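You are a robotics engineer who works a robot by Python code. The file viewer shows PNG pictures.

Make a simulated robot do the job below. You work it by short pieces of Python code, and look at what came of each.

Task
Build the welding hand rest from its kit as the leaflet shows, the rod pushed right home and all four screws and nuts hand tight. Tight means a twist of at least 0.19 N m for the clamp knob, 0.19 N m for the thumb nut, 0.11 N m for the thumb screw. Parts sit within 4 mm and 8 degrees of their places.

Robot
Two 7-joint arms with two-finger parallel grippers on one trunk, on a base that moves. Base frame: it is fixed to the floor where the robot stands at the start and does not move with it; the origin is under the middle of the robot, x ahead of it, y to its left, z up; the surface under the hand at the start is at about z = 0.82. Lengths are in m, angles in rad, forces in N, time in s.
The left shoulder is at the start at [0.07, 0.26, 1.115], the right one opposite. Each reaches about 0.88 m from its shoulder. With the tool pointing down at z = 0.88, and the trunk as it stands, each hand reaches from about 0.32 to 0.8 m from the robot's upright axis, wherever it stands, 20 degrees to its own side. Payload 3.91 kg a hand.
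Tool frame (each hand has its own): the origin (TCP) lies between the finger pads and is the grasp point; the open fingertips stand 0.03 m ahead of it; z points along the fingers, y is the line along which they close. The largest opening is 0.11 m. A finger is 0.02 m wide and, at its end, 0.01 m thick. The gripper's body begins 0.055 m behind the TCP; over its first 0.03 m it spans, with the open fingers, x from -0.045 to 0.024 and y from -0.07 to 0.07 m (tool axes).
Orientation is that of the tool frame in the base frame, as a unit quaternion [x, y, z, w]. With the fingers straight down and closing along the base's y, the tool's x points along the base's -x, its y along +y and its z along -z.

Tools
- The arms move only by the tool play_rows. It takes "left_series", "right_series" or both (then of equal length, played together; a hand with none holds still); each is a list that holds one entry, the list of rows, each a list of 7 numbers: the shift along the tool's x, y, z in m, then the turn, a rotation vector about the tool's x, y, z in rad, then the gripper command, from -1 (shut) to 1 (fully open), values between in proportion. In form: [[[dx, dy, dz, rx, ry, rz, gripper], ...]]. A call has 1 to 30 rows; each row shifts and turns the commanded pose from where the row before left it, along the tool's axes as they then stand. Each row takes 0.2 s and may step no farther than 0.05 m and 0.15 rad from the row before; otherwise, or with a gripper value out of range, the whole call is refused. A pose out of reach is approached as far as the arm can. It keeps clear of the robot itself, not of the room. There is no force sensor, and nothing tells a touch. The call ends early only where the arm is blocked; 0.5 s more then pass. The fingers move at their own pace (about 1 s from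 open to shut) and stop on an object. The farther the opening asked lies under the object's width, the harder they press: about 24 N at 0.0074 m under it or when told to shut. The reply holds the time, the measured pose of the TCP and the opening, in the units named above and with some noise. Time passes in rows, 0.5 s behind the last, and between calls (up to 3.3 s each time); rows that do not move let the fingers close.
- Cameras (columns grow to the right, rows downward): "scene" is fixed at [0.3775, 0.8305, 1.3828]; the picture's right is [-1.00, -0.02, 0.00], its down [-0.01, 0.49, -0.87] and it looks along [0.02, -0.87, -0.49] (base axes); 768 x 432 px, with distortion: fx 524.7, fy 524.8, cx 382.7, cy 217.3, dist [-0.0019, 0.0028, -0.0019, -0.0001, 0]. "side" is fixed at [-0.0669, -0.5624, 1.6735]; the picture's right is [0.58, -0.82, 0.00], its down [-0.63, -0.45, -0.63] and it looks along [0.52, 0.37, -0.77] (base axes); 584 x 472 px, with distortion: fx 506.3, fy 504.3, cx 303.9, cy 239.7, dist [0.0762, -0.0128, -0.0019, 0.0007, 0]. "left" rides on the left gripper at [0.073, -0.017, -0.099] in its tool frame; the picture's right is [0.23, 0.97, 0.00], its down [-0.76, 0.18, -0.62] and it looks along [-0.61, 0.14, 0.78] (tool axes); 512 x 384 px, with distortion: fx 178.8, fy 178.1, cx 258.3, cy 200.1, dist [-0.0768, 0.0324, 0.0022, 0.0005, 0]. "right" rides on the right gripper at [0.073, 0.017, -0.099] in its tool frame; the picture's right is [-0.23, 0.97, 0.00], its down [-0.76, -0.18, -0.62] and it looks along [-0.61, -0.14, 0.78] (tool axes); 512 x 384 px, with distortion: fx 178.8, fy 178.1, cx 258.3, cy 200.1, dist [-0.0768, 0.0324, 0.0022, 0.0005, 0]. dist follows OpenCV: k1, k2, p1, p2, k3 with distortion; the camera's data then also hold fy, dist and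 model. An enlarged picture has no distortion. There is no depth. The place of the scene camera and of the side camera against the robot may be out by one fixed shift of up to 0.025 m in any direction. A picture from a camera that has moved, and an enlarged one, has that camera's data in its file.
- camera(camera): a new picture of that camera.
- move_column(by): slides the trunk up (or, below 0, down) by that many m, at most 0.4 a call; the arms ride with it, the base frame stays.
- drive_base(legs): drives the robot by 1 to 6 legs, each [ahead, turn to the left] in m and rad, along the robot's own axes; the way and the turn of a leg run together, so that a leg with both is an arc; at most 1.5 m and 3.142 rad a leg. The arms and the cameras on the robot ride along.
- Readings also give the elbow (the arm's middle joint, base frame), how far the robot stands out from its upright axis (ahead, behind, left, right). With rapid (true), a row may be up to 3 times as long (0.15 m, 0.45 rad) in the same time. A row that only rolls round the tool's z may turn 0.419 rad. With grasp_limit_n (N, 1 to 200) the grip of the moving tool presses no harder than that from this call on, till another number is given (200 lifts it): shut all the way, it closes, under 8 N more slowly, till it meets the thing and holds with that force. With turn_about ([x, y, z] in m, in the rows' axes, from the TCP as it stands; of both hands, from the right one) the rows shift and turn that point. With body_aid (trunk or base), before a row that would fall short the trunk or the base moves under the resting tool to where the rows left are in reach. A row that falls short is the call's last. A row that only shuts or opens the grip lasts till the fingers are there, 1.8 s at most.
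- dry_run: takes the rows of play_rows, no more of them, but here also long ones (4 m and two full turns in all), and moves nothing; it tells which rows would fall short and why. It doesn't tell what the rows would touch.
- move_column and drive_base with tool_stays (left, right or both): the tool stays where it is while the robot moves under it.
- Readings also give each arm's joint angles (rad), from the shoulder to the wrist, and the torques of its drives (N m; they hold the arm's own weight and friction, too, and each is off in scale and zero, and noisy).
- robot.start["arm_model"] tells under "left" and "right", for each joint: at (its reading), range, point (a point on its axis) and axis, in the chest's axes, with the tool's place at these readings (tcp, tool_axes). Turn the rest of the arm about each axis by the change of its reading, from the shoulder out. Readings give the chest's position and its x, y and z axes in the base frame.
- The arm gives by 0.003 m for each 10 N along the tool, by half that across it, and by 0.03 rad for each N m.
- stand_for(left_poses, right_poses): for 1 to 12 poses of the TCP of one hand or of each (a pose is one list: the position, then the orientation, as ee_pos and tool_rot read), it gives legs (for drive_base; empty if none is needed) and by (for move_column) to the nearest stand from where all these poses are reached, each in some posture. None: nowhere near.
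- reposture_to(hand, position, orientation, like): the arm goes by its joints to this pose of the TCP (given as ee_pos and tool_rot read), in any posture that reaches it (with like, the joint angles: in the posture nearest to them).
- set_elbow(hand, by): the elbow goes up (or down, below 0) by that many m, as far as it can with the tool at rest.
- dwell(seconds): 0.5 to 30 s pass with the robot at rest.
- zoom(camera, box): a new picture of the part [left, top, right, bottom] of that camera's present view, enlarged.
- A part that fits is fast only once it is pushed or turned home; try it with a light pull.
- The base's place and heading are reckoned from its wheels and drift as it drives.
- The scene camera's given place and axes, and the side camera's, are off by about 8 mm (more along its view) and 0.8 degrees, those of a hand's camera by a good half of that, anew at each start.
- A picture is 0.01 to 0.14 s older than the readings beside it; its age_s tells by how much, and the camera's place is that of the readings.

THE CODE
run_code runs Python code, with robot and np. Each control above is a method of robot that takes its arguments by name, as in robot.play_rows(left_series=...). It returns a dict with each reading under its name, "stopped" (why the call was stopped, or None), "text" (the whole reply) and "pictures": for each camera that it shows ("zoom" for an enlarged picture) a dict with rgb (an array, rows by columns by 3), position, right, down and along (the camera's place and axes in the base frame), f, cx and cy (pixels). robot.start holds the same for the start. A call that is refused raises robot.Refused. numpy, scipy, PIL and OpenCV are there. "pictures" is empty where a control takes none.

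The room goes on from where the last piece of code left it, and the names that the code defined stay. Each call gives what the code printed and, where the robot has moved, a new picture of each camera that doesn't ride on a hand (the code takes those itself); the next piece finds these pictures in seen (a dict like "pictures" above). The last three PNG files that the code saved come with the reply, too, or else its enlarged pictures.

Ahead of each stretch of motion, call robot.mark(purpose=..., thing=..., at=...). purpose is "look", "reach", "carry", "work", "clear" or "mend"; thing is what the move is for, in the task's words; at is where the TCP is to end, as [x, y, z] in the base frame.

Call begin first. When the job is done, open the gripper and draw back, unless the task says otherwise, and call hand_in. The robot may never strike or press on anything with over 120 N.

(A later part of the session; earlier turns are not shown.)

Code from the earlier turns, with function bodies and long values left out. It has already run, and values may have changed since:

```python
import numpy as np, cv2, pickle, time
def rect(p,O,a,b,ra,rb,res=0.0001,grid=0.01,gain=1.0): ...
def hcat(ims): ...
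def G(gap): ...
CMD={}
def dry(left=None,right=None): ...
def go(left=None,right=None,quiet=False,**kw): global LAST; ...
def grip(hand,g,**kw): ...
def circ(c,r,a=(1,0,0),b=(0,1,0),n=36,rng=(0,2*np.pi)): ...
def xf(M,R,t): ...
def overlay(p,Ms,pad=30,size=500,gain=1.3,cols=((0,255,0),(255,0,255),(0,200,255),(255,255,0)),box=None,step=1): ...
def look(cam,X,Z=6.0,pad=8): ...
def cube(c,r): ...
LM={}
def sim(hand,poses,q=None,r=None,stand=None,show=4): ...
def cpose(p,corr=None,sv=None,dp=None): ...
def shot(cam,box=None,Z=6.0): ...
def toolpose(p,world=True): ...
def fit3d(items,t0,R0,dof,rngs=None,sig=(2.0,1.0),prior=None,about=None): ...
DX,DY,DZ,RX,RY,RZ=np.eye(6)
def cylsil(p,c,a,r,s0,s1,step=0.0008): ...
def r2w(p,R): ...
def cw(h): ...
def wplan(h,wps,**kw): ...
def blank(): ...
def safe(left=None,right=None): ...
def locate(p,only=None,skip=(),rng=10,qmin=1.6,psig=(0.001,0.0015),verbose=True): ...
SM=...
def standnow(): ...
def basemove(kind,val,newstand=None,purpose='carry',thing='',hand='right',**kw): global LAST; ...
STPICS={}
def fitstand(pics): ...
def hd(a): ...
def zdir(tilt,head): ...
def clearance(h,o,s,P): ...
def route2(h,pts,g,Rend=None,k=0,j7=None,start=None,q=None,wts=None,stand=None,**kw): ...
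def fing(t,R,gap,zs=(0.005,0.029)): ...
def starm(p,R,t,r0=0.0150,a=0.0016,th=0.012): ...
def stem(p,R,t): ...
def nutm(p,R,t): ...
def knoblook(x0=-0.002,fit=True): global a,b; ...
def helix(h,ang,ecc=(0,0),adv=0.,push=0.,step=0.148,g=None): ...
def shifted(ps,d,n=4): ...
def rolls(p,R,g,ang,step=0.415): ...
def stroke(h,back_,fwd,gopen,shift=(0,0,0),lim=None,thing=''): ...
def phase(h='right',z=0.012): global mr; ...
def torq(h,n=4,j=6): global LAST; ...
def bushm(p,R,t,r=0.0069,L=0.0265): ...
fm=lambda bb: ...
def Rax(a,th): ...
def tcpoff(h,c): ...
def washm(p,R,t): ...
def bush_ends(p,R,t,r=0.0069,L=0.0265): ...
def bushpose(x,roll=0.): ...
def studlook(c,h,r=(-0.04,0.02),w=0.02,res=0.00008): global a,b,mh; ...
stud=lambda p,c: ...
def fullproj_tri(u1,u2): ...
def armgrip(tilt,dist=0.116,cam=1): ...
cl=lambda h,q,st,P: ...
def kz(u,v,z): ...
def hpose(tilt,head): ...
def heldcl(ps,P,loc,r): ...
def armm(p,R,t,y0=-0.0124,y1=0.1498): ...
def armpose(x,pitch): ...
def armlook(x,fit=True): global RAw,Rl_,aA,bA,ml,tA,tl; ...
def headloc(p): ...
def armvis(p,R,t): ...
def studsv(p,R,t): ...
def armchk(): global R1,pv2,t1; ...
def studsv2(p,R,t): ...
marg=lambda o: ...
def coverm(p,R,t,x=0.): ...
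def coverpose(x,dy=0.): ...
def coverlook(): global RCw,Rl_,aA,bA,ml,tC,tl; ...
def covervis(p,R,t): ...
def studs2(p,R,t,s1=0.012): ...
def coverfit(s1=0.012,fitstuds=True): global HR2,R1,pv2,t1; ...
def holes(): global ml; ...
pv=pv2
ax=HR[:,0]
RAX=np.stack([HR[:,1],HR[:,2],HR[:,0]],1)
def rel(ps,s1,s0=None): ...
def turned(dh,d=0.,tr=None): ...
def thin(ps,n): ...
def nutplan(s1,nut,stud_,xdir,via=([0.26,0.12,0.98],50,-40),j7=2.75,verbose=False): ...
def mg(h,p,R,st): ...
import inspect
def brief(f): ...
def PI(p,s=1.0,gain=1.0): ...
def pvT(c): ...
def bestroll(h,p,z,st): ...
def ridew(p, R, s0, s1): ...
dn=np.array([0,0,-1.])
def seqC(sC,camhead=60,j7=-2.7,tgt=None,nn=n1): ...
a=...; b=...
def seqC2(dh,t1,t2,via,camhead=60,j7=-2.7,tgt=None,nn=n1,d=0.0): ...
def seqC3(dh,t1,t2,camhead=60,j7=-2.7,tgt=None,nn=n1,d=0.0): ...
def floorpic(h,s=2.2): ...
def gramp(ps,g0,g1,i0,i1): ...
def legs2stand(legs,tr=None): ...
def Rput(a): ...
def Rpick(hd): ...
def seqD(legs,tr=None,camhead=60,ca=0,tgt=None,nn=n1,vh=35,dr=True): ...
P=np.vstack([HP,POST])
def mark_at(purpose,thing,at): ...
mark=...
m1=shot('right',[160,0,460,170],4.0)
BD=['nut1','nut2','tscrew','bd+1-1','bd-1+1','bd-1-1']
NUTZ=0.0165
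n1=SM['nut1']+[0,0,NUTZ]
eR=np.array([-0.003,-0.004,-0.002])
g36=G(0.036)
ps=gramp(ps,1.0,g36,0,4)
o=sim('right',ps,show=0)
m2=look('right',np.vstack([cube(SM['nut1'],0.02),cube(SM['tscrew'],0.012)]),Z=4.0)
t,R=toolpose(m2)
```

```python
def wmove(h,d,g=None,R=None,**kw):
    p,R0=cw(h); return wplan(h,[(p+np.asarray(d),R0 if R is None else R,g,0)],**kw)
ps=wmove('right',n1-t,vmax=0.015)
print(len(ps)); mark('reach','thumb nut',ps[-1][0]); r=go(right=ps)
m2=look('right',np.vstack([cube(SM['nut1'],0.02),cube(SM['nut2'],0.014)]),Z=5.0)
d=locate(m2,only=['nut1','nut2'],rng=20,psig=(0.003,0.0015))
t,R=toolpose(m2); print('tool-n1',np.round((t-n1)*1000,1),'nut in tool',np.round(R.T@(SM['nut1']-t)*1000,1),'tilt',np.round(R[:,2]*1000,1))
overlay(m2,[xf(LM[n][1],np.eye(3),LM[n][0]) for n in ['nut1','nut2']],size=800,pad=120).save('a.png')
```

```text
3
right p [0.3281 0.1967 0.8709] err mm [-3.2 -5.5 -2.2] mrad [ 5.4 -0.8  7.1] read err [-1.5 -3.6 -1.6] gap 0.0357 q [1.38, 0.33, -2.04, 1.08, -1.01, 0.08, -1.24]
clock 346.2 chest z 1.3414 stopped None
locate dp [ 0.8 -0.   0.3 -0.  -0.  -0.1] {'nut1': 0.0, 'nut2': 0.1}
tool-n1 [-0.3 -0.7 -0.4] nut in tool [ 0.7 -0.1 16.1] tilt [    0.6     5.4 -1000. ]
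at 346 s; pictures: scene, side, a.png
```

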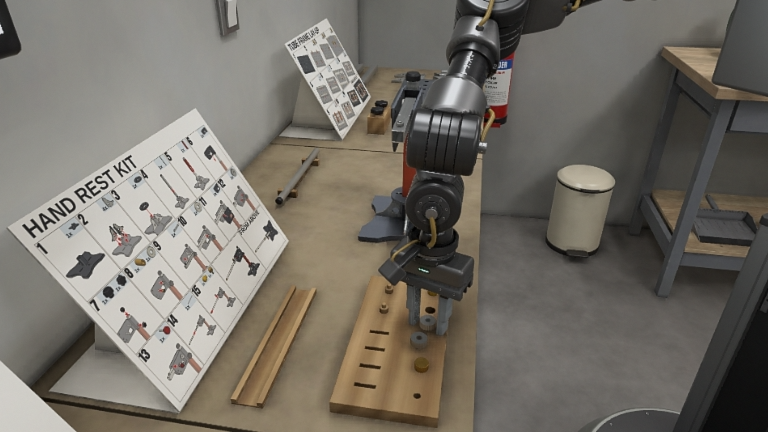

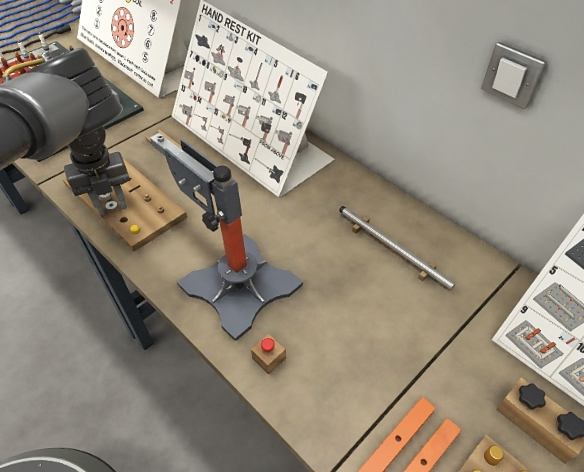

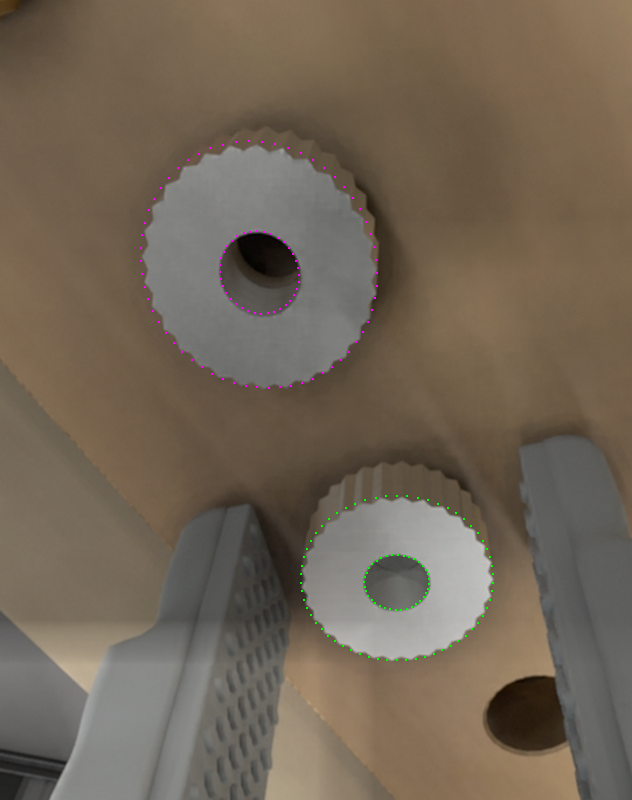

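```python
mark('reach','thumb nut',CMD['right'][0]); r=grip('right',-1.0,grasp_limit_n=14)
assert 0.021<r['right_finger_gap']<0.027
r=basemove('trunk',0.035,purpose='carry',thing='thumb nut',hand='right')
m3=look('right',cube(SM['nut1']+[0,0,0.035],0.02),Z=6.0)
t,R=toolpose(m3)
NUT=LM['nut1'][1]
print(NUT.shape, np.round(NUT[[0,-1]],4))
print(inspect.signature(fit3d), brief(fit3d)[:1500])
overlay(m3,[xf(NUT,np.eye(3),t+R@[0.0007,0,0.0161])],size=700,pad=100).save('a.png')
```

```text
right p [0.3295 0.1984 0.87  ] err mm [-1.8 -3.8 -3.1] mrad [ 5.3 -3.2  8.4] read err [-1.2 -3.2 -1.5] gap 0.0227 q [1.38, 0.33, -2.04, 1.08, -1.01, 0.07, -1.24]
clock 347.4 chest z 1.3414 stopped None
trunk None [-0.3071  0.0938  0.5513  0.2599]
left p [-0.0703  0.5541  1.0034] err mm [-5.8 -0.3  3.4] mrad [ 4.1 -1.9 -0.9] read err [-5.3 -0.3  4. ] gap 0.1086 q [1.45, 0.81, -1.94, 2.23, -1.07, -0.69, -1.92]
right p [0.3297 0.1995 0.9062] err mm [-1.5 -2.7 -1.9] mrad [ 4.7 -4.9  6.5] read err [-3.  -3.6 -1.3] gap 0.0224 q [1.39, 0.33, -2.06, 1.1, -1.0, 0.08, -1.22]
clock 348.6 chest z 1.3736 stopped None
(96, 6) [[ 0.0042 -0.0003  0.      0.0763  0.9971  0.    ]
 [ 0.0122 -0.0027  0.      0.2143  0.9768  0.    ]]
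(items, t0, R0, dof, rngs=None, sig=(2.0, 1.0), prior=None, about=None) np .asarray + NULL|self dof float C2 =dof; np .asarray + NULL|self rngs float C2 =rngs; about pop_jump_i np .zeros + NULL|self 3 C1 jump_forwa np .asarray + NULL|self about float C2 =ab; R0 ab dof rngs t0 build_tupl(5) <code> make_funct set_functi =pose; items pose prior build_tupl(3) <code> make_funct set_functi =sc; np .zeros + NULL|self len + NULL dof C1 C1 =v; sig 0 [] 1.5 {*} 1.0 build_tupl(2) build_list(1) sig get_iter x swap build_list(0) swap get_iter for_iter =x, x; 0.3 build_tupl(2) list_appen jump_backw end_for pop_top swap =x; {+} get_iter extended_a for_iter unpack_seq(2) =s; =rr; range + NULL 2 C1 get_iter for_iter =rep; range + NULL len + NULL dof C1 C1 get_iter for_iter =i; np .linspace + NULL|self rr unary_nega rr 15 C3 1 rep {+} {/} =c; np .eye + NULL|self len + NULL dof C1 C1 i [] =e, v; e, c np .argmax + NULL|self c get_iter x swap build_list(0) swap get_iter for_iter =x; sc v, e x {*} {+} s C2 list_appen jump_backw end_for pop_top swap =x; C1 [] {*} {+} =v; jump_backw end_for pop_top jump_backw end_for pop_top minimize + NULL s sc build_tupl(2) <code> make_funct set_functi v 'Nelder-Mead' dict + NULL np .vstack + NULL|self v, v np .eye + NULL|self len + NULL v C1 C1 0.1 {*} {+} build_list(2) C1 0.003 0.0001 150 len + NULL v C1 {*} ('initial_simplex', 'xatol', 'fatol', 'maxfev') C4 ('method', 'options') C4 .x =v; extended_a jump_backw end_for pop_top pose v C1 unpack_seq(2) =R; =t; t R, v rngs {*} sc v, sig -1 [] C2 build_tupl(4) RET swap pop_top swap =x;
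at 349 s; pictures: scene, side, a.png
```

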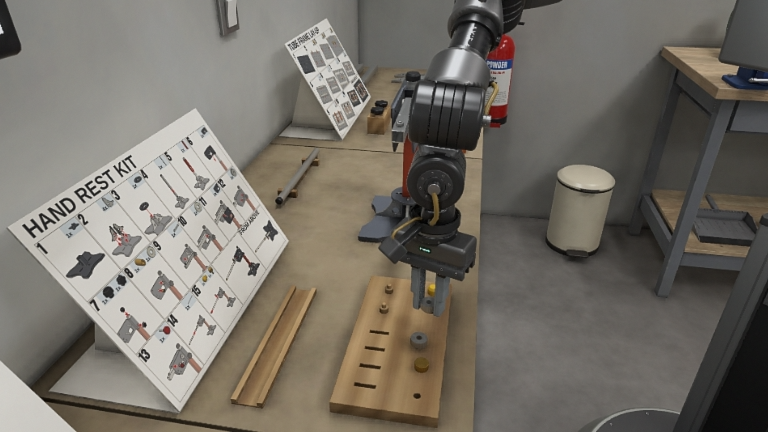

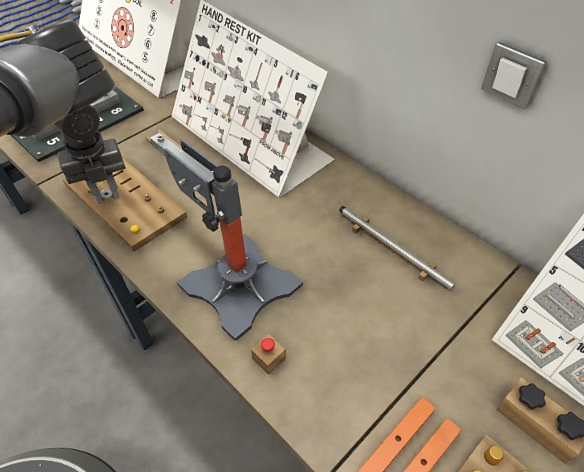

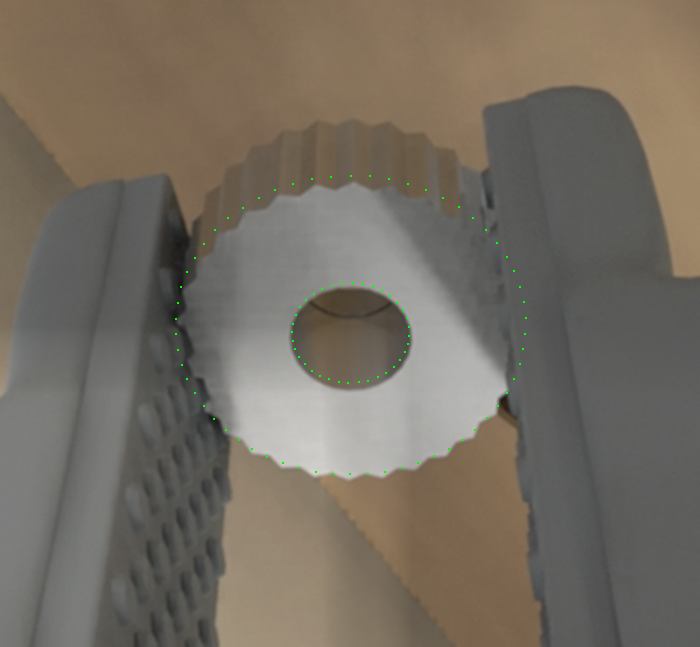

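```python
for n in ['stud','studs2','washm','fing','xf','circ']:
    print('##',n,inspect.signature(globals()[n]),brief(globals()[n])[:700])
def nutface(): 
    return np.vstack([circ((0,0,0),0.0042,n=40),circ((0,0,0),0.0122,n=30,rng=(-0.9,0.9)),circ((0,0,0),0.0122,n=30,rng=(np.pi-0.8,np.pi+0.8))])
def nutinhand(m,z=0.0161):
    t,R=toolpose(m)
    tt,RR,v,s=fit3d([(m,nutface())],t+R@[0,0,z],R,[DX,DY],[0.002,0.002])
    return R.T@(tt-t),s
e1,s=nutinhand(m3); print(np.round(e1*1000,2),s)
tR,RR_=cw('right')
hov=lambda c,d: c-ax*(e1[2]+0.0103+d)
eR2=np.array([-0.003,-0.002,-0.002])
psC=route2('right',[(np.array([0.28,0.15,1.04]),zdir(68,40),0.08),(hov(pv,0.05)-eR2,ax,0.03),(hov(pv,0.011)-eR2,ax,0)],-1.0,Rend=Rput(-45),wts=[1,1,0])
o=sim('right',psC,show=4); print(len(psC),clearance('right',o,standnow(),P))
print(heldcl(psC,P,np.array([[0,0,0.022]]),0.025) if 0 else [int(1000*np.linalg.norm(P-(r2w(p,R)[0]+r2w(p,R)[1][:,2]*0.02),axis=1).min()) for p,R,g in psC])
print(dry(right=thin(psC,22)+thin(rolls(psC[-1][0],psC[-1][1],-1.0,5.3),6)))
blank()
```

```text
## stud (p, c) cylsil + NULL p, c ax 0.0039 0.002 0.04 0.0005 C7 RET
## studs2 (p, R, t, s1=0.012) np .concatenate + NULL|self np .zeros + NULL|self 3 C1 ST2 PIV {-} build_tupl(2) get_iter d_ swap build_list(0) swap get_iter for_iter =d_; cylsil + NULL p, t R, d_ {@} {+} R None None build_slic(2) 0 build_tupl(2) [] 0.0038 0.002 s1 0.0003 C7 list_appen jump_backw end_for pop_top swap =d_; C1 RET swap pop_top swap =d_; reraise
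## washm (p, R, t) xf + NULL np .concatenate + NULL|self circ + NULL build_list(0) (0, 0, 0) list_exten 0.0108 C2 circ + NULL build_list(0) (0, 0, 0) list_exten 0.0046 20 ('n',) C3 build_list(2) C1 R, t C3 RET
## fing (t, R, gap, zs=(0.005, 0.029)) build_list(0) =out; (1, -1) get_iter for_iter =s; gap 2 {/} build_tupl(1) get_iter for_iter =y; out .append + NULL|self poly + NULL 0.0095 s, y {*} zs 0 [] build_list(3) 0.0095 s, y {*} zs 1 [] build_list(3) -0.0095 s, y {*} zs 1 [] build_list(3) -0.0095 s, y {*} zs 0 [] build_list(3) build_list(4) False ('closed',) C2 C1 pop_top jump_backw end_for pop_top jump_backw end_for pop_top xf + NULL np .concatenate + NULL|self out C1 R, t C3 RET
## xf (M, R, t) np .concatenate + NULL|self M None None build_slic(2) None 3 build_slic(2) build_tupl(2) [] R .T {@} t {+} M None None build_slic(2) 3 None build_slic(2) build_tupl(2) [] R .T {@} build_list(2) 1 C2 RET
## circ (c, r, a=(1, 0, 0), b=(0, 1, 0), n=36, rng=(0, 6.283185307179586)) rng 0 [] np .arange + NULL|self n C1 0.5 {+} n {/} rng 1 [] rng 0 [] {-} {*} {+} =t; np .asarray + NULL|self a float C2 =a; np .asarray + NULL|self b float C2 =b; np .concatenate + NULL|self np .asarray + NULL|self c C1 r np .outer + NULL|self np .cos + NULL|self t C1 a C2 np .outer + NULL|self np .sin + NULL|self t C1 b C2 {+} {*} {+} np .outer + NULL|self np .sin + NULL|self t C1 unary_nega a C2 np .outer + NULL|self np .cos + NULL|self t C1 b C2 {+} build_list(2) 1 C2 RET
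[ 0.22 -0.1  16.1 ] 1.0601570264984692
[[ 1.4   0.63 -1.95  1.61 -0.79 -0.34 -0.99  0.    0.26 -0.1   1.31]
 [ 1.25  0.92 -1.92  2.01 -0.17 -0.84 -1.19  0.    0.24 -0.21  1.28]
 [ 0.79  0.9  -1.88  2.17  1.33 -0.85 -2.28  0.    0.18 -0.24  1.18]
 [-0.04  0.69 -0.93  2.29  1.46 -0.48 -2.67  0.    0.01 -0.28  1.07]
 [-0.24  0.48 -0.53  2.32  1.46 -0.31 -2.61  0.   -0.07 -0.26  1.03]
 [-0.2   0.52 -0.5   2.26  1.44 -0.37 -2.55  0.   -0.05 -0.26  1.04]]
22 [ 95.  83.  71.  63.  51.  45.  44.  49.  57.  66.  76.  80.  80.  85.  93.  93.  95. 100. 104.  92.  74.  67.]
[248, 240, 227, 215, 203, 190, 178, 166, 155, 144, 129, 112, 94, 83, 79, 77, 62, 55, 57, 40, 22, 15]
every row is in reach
at 349 s; pictures: scene, side, z.png
```

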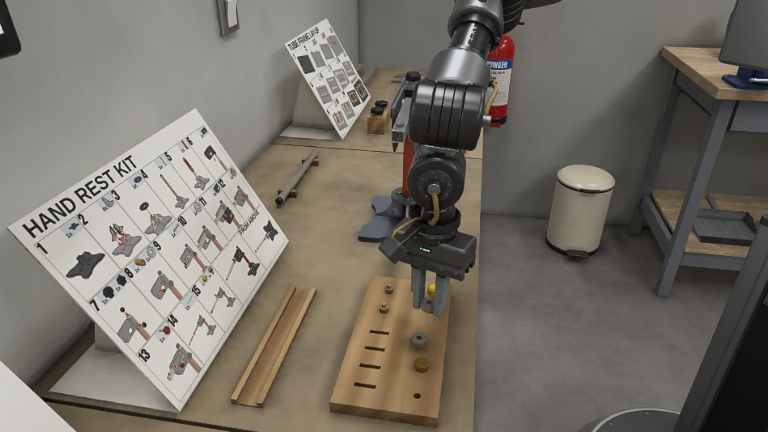

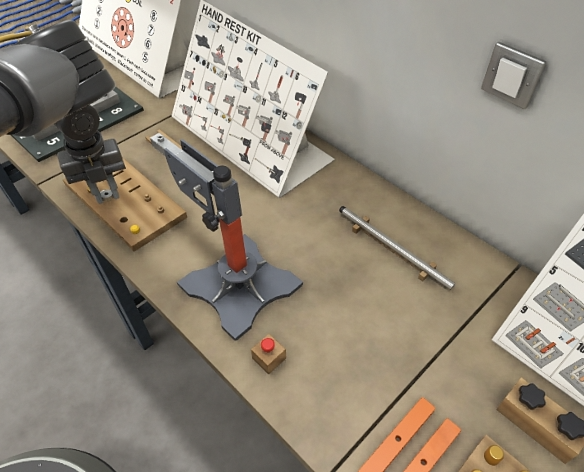

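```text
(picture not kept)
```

```python
psC=route2('right',[(np.array([0.262,0.15,1.03]),zdir(62,40),0.08),(hov(pv,0.045)-eR2,ax,0.03),(hov(pv,0.011)-eR2,ax,0)],-1.0,Rend=Rput(-45),wts=[1,1,0])
o=sim('right',psC,show=0); c_=clearance('right',o,standnow(),P); print(len(psC),c_,np.round(o[:,3].max(),2),o[:,7].max())
txt=dry(right=thin(psC,24)+thin(rolls(psC[-1][0],psC[-1][1],-1.0,5.3),6)); print(txt)
assert txt.startswith('every') and c_.min()>44
mark('carry','thumb nut',psC[-1][0]); r=go(right=psC)
studlook(pv,'right',r=(-0.045,0.02),w=0.03,res=1e-4).save('a.png')
PI(mh,1,1.2).save('b.png')
```

```text
22 [ 96.  84.  73.  65.  55.  52.  55.  63.  74.  85.  93.  92.  92.  97.  98.  97.  97.  99. 101.  91.  74.  67.] 2.33 1.969080704693948e-05
every row is in reach
right p [ 0.2796 -0.1008  1.0851] err mm [-3.3 -4.2 -4.4] mrad [ 0.7 -3.5  5.1] read err [-3.1 -4.5 -2.6] gap 0.0224 q [-0.28, 0.43, -0.34, 2.24, 1.26, -0.35, -2.5]
clock 353.4 chest z 1.378 stopped None
at 353 s; pictures: scene, side, a.png, b.png
```

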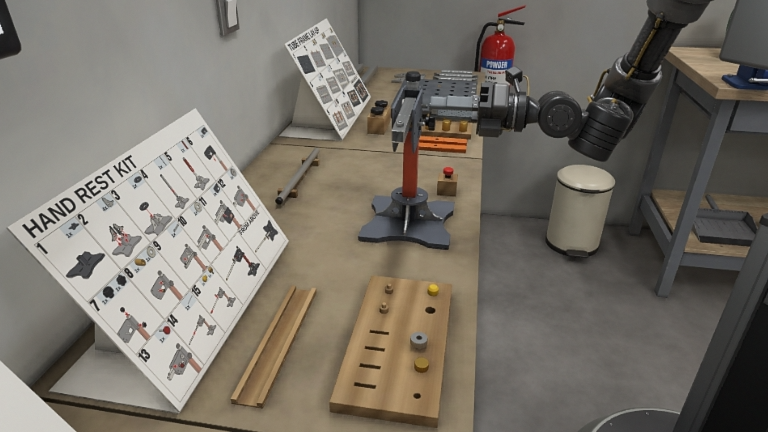

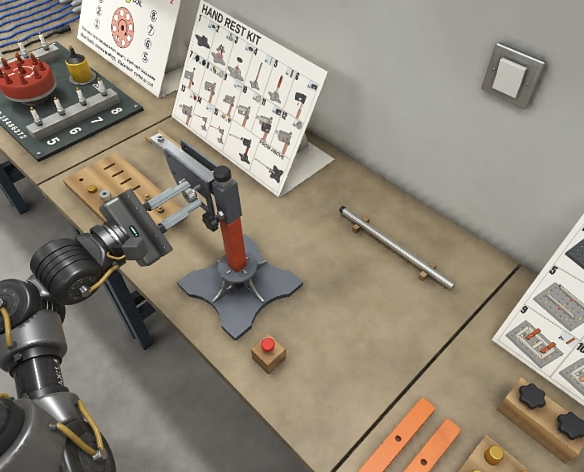

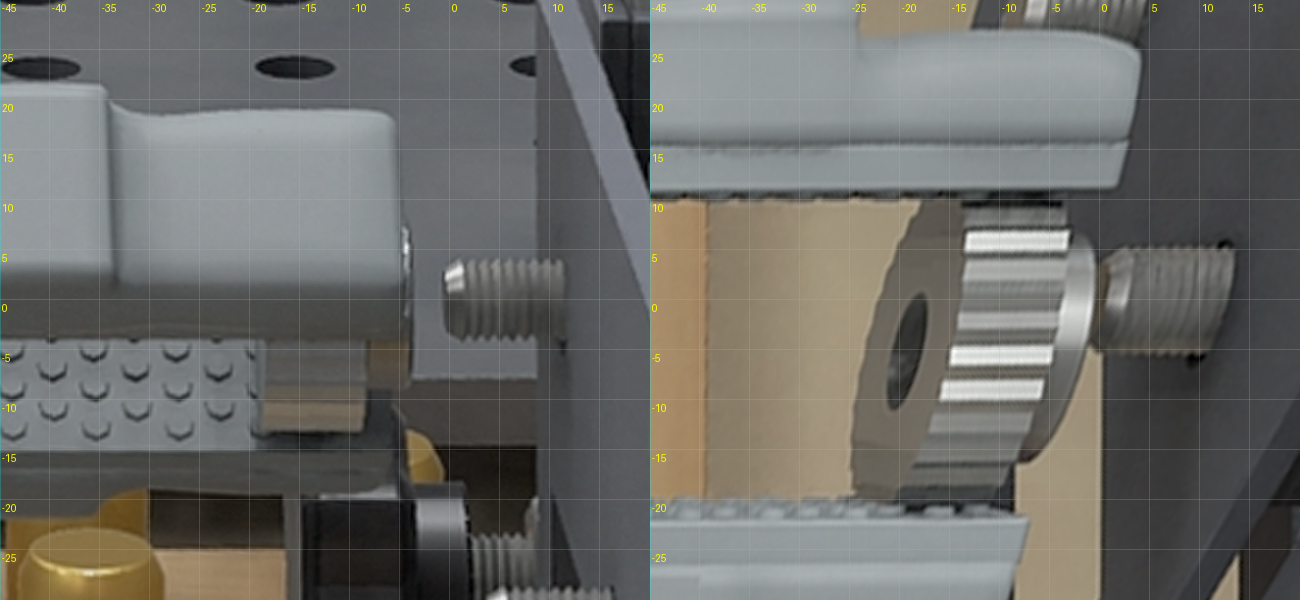

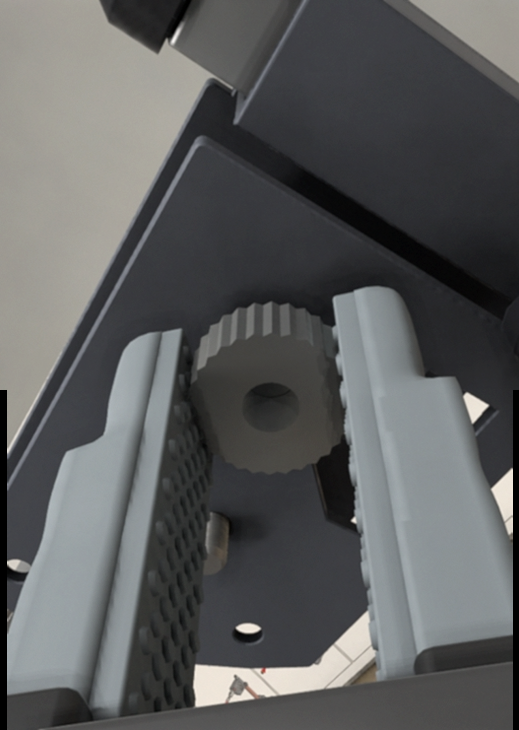

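```python
print(brief(cylsil)[:600])
def nutm(p,R,t,hub=0.0085,L=0.015):
    # t: centre of the back face, R[:,2] the axis
    z=R[:,2]; cam=np.array(cpose(p)[1]); v=cam-t; v=v-z*(v@z); v/=np.linalg.norm(v); w=np.cross(z,v)
    M=[cylsil(p,t,z,0.0124,0.001,0.0095,0.0005),cylsil(p,t,z,hub,0.011,L-0.0005,0.0003),
       circ(t+z*L,hub,v,w,n=24,rng=(-1.2,1.2)),circ(t+z*0.0103,0.0123,v,w,n=24,rng=(-0.9,0.9)),circ(t,0.0123,v,w,n=24,rng=(-0.9,0.9))]
    if p.get('cam')!='scene': M.append(circ(t,0.0042,v,w,n=36))
    return np.vstack(M)
def nutfit(c,t0=None,pics=None):
    pics=[a,b] if pics is None else pics
    if t0 is None:
        t,R=toolpose(mh); t0=t+R@e1
    tn,Rn,v,s=fit3d([(p,nutm) for p in pics],t0,RAX,[DX,DY,DZ],[0.004,0.004,0.003])
    return tn,s
def studfit(c,pics=None,s0=0.002,s1=0.010):
    pics=[a,b] if pics is None else pics
    ts,Rs,v,s=fit3d([(p,lambda p,R,t:cylsil(p,t,ax,0.0039,s0,s1,0.0003)) for p in pics],c,RAX,[DX,DY],[0.003,0.003])
    return ts,s
print(a.get('cam'),b.get('cam'))
tn,s=nutfit(pv); ts,s2=studfit(pv)
print('nut',np.round(RAX.T@(tn-pv)*1000,2),s,'stud',np.round(RAX.T@(ts-pv)*1000,2),s2)
t,R=toolpose(mh); print('nut by hand',np.round(RAX.T@(t+R@e1-pv)*1000,2),'tilt',np.round(RAX.T@R[:,2]*1000,1))
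hcat([overlay(p,[nutm(p,RAX,tn),cylsil(p,ts,ax,0.0039,0.002,0.01,0.0003)],size=650,pad=25,gain=1.5) for p in (a,b)]).save('a.png')
```

```text
cpose + NULL p C1 1 [] =cam; np .asarray + NULL|self a float C2 =a, cam; c {-} =d, d; a, d a {@} {*} {-} =d; np .linalg .norm + NULL|self d C1 =D, d; D {/=} =d; np .cross + NULL|self a, d C2 =n, r; D {/} =k; np .concatenate + NULL|self r, k d {*} np .sqrt + NULL|self 1 k, k {*} {-} C1 n {*} {+} {*} r, k d {*} np .sqrt + NULL|self 1 k, k {*} {-} C1 n {*} {-} {*} build_tupl(2) get_iter o swap build_list(0) swap get_iter for_iter =o; poly + NULL c, o {+} a, s0 {*} {+} c, o {+} a, s1 {*} {+} build_list(2) False step ('closed', 'step') C3 list_appen jump_backw end_for pop_top swap =o; C1 RET swap p
scene side
nut [ -3.57  -2.05 -18.63] 0.7361853959976057 stud [-0.15  0.04 -0.  ] 0.9124340437986218
nut by hand [ -2.22  -2.11 -21.13] tilt [   5.     3.4 1000. ]
at 353 s; pictures: a.png
```

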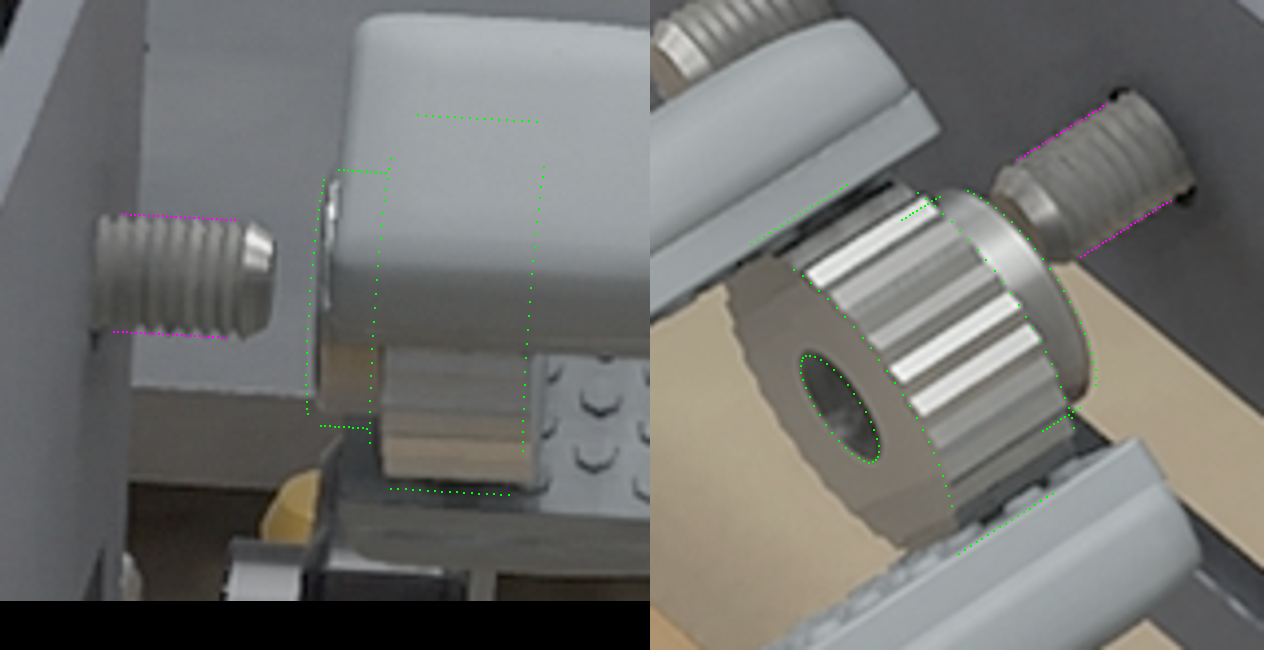

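```python
def latframe(p,c):
    cam=np.array(cpose(p)[1]); v=cam-c; v=v-ax*(v@ax); v/=np.linalg.norm(v); w=np.cross(ax,v)
    return np.stack([w,np.cross(ax,w),ax],1)   # x: sideways in this camera, z: axis
def latrect(p,c,r=(-0.03,0.016),w=0.02,res=6e-5,gain=1.5):
    F=latframe(p,c); return rect(p,c,ax,F[:,0],r,(-w,w),res=res,grid=0.002,gain=gain)
for p in (a,b): print(p['cam'],np.round(RAX.T@latframe(p,pv)[:,0],3))
hcat([latrect(a,pv),latrect(b,pv)]).save('a.png')
for hub in [0.0078,0.0080,0.0082,0.0084,0.0086]:
    for L in [0.0143,0.0148]:
        tt,_,v,s=fit3d([(b,lambda p,R,t:nutm(p,R,t,hub,L))],tn,latframe(b,pv),[DX,DZ],[0.001,0.001])
        print(hub,L,np.round(latframe(b,pv).T@(tt-pv)*1000,2),round(s,3))
```

```text
scene [-0.317  0.948  0.   ]
side [-0.731 -0.683 -0.   ]
0.0078 0.0143 [  4.08  -0.94 -18.36] 1.091
0.0078 0.0148 [  4.07  -0.94 -18.4 ] 1.201
0.008 0.0143 [  4.05  -0.94 -18.35] 1.087
0.008 0.0148 [  4.05  -0.94 -18.42] 1.188
0.0082 0.0143 [  4.15  -0.94 -18.35] 1.075
0.0082 0.0148 [  4.16  -0.94 -18.43] 1.152
0.0084 0.0143 [  3.98  -0.94 -18.36] 1.091
0.0084 0.0148 [  3.99  -0.94 -18.44] 1.145
0.0086 0.0143 [  3.97  -0.94 -18.37] 1.138
0.0086 0.0148 [  3.94  -0.94 -18.48] 1.158
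at 353 s; pictures: a.png
```

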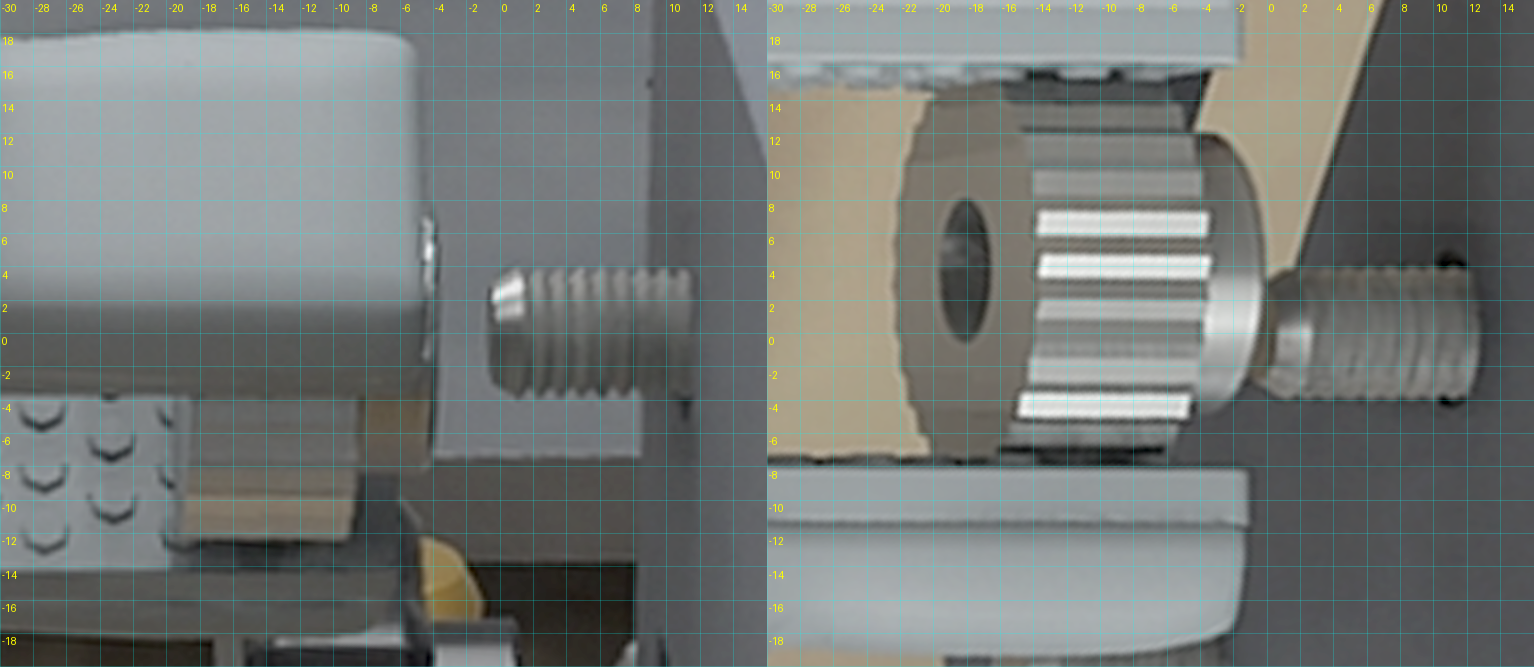

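```python
def lmove(h,y,z,x,n=2,g=None):
    p,R,g0=CMD[h]; return shifted([(p,R,g0 if g is None else g)]*n,RAX@np.array([y,z,x])*1e-3,n)
def nutlook(c,r=(-0.03,0.016),w=0.016,name='a.png'):
    global a,b
    a=look('scene',cube(c-ax*0.008,0.025)); b=look('side',cube(c-ax*0.008,0.025))
    im=hcat([latrect(a,c,r,w),latrect(b,c,r,w)]); im.save(name); return im
def solve2(ds,db,c=None):
    c=pv if c is None else c
    A=np.array([(RAX.T@latframe(p,c)[:,0])[:2] for p in (a,b)]); return np.round(np.linalg.solve(A,[ds,db]),2)
ps=lmove('right',3.9,1.3,1.0); mark('carry','thumb nut',ps[-1][0]); r=go(right=ps)
nutlook(pv)
```

```text
right p [ 0.2826 -0.0988  1.0866] err mm [-2.  -5.8 -4.2] mrad [ 0.6 -2.9  3.6] read err [-2.8 -4.9 -2.3] gap 0.0224 q [-0.28, 0.38, -0.29, 2.24, 1.2, -0.35, -2.52]
clock 354.3 chest z 1.3782 stopped None
at 354 s; pictures: scene, side, a.png
```

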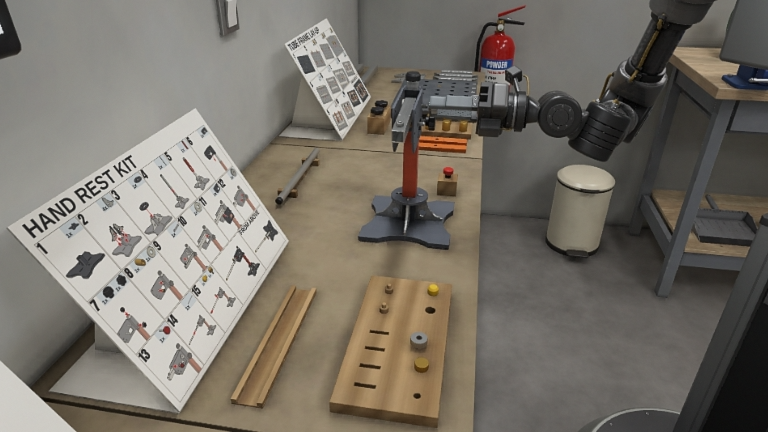

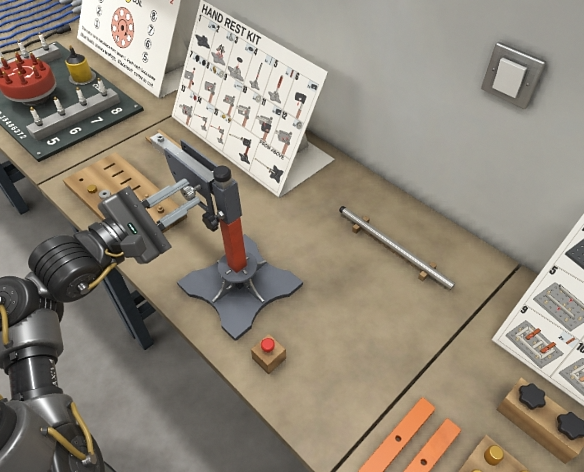

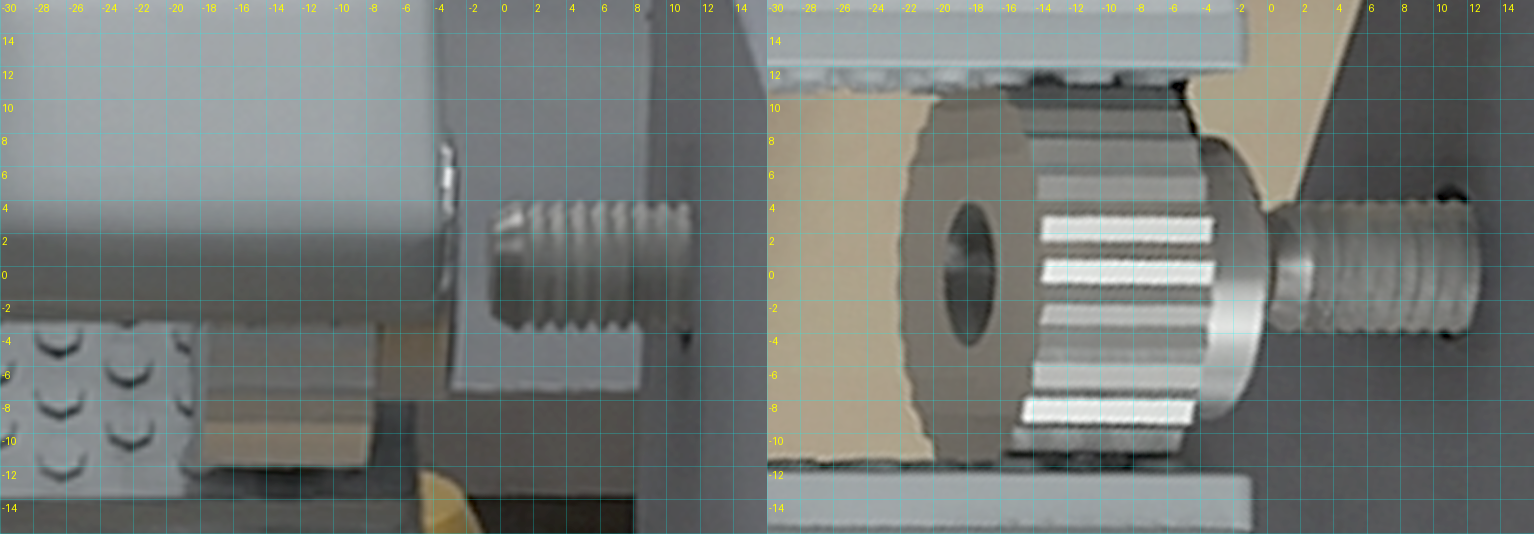

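```python
ps=lmove('right',-0.2,-0.4,5.3,n=3); mark('carry','thumb nut',ps[-1][0]); r=go(right=ps)
nutlook(pv,r=(-0.026,0.02))
```

```text
right p [ 0.2884 -0.1009  1.0877] err mm [-1.4 -6.7 -2.7] mrad [ 1.7 -4.2  4.6] read err [-1.3 -5.2 -2.2] gap 0.0224 q [-0.27, 0.39, -0.29, 2.23, 1.19, -0.36, -2.5]
clock 355.4 chest z 1.3782 stopped None
at 355 s; pictures: scene, side, a.png
```

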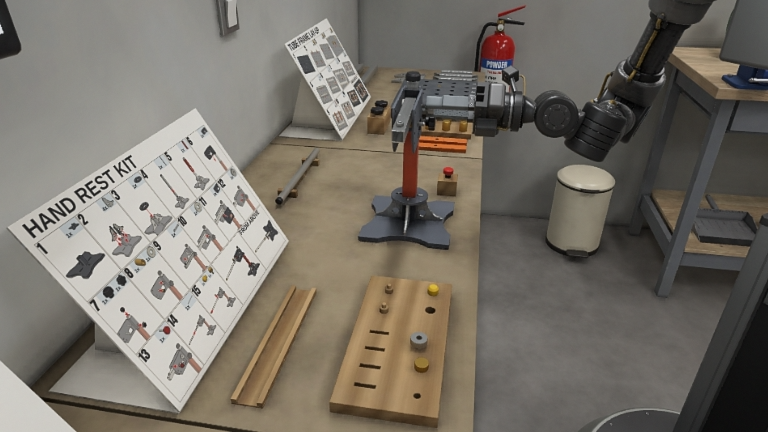

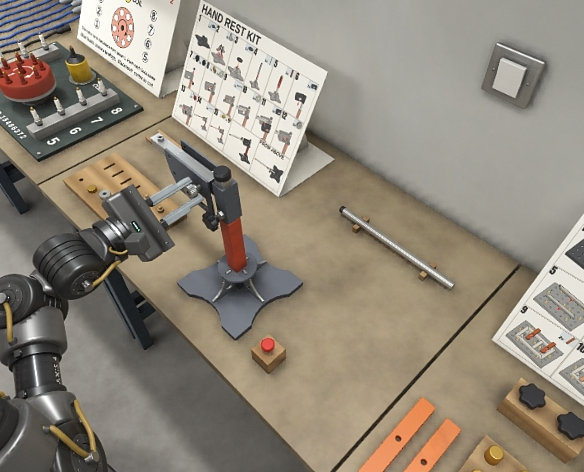

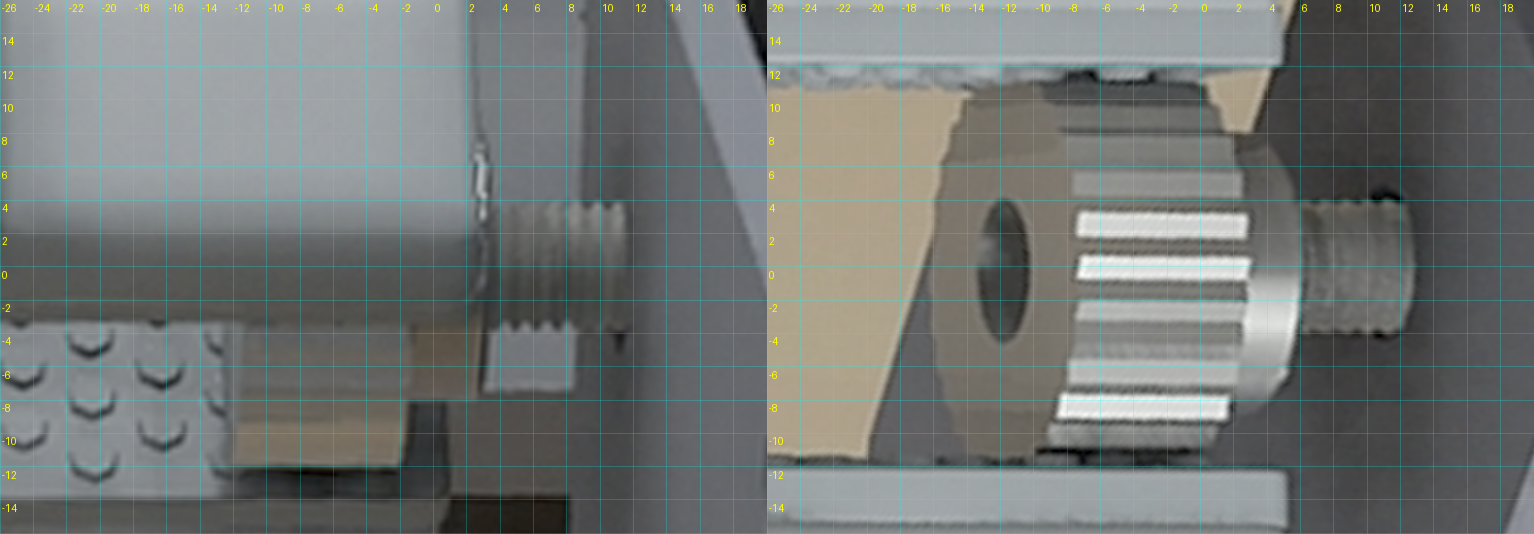

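```python
ps=lmove('right',0,-0.2,2.2,n=2)
ps+=rolls(ps[-1][0],ps[-1][1],-1.0,5.2)
safe(right=ps); mark('work','thumb nut',ps[-1][0]); r=go(right=ps,grasp_limit_n=12)
print(np.round(r['right_joint torques'],2))
nutlook(pv,r=(-0.026,0.02),w=0.02)
```

```text
right p [ 0.2907 -0.1003  1.088 ] err mm [-1.2 -5.7 -2.1] mrad [ 1.  -2.1  5.2] read err [-1.5 -5.  -2.5] gap 0.0224 q [-0.29, 0.29, -0.16, 2.23, 1.03, -0.36, 2.69]
clock 358.9 chest z 1.378 stopped None
[ 4.59  6.35  2.24  5.96 -0.4   1.74  0.07]
at 359 s; pictures: scene, side, a.png
```

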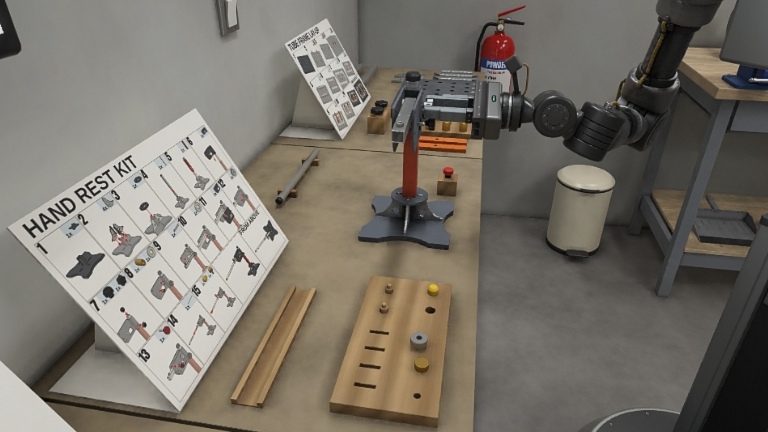

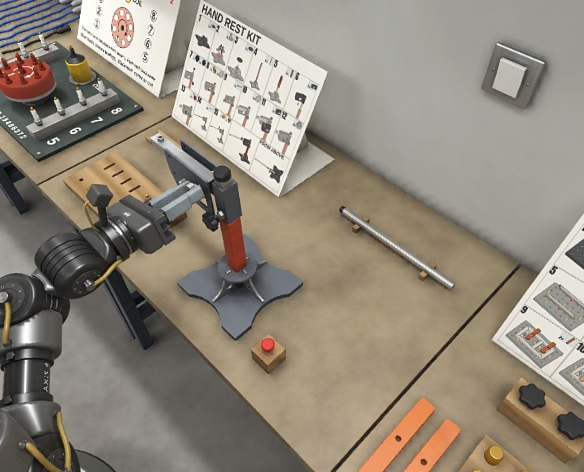

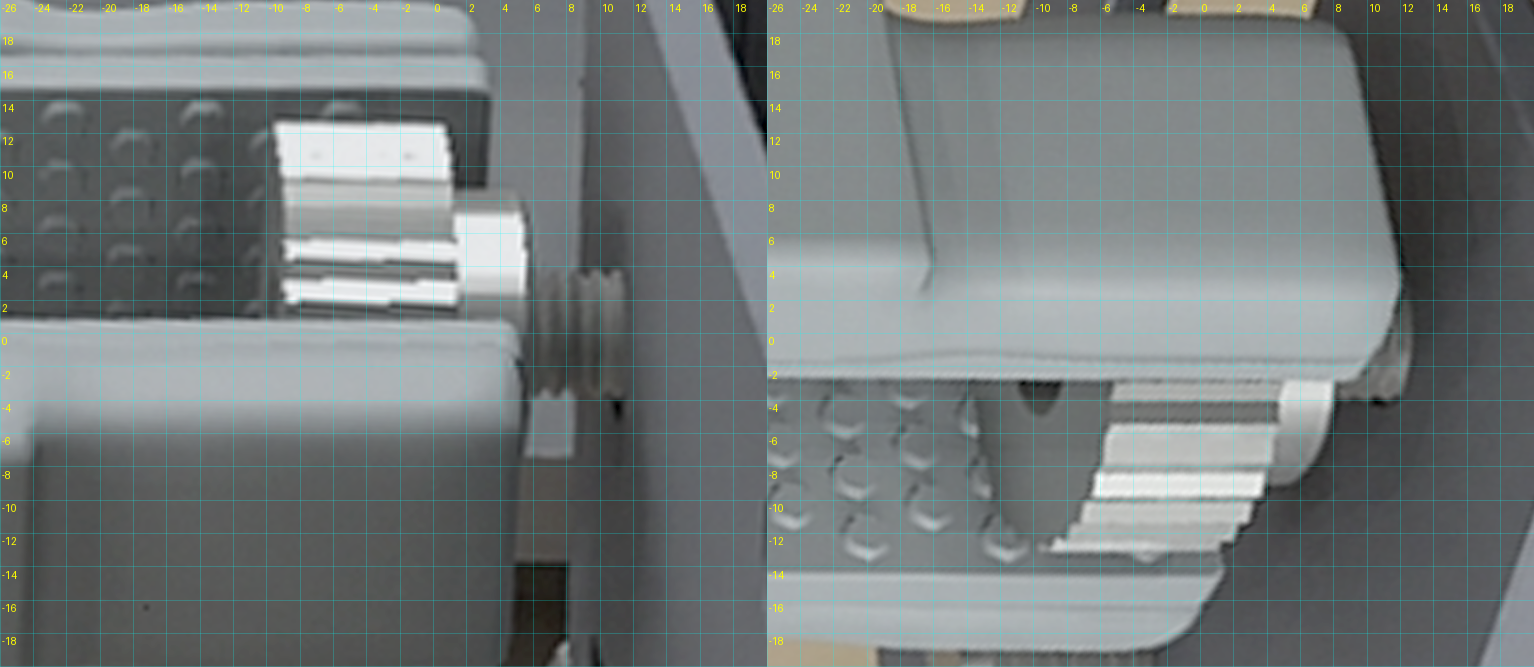

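```python
ps=lmove('right',0,0,2.5,n=2)
mark('work','thumb nut',ps[-1][0]); r=go(right=ps)
print(np.round(r['right_joint torques'],2))
nutlook(pv,r=(-0.026,0.02),w=0.02)
```

```text
right p [ 0.2934 -0.1     1.0873] err mm [-1.  -5.  -2.9] mrad [-1.2 -1.   2.8] read err [-1.5 -5.1 -2.4] gap 0.0224 q [-0.29, 0.29, -0.15, 2.22, 1.03, -0.36, 2.69]
clock 359.7 chest z 1.378 stopped None
[ 3.48  7.24  1.97  5.13 -0.4   1.36  0.12]
at 360 s; pictures: scene, side, a.png
```

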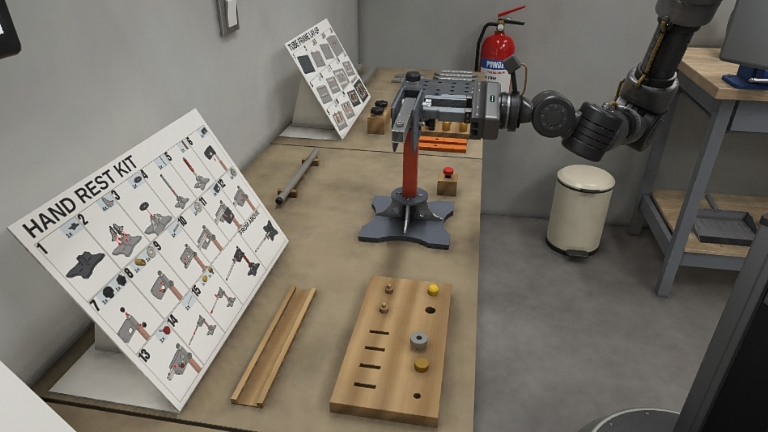

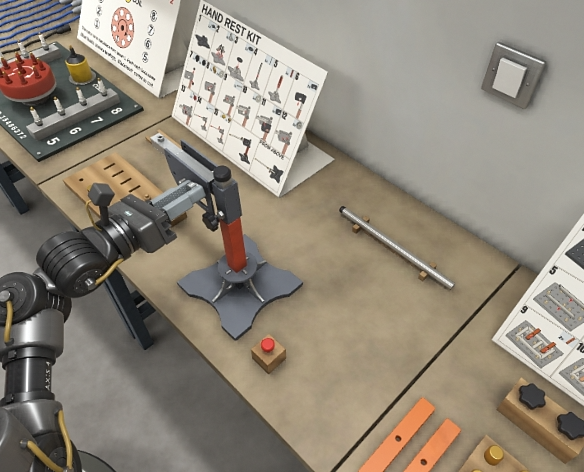

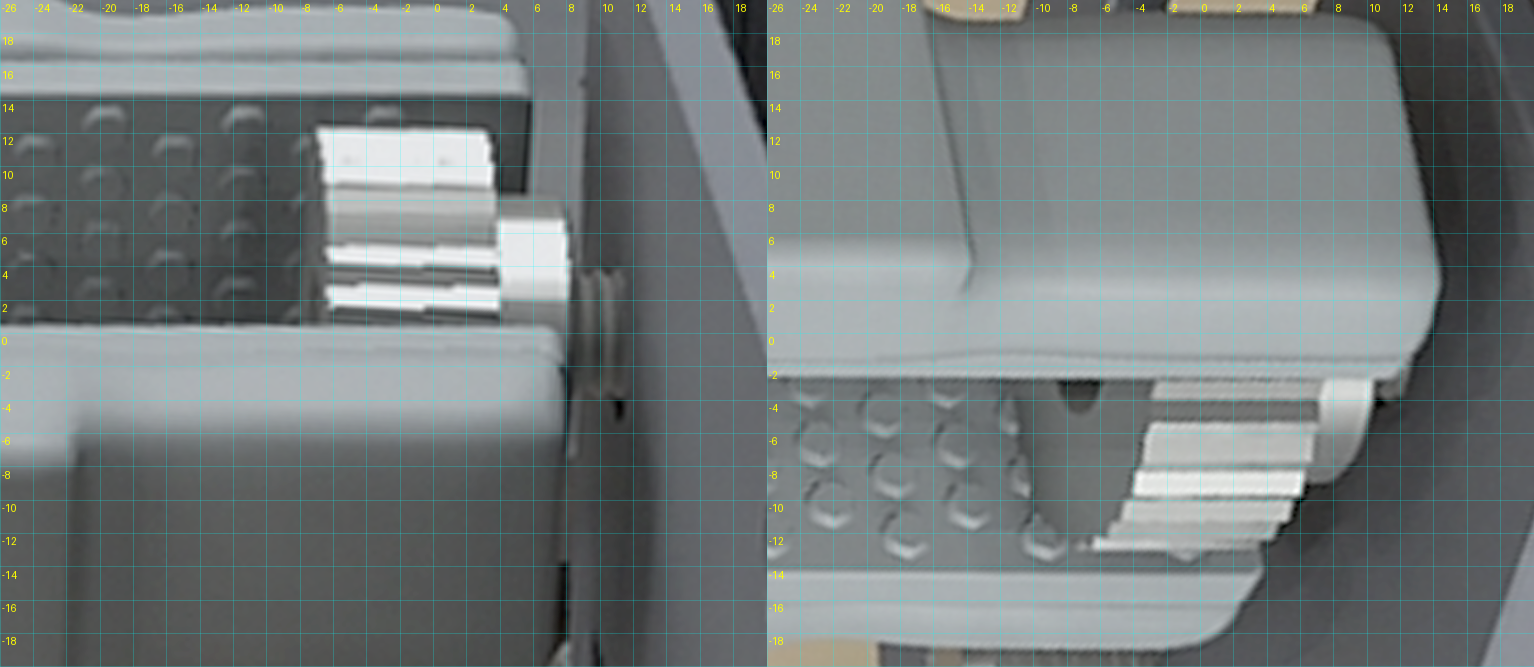

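```python
ps=lmove('right',0,0,2.0,n=2)
mark('work','thumb nut',ps[-1][0]); r=go(right=ps)
print(np.round(r['right_joint torques'],2))
nutlook(pv,r=(-0.022,0.024),w=0.02)
```

```text
right p [ 0.2948 -0.0998  1.0862] err mm [-1.5 -4.4 -3.9] mrad [-3.3  2.8  4.9] read err [-0.8 -5.9 -3. ] gap 0.0224 q [-0.28, 0.29, -0.15, 2.22, 1.03, -0.37, 2.69]
clock 360.5 chest z 1.3779 stopped None
[ 6.19  7.66  2.61  5.68 -0.41  1.87  0.15]
at 361 s; pictures: scene, side, a.png
```

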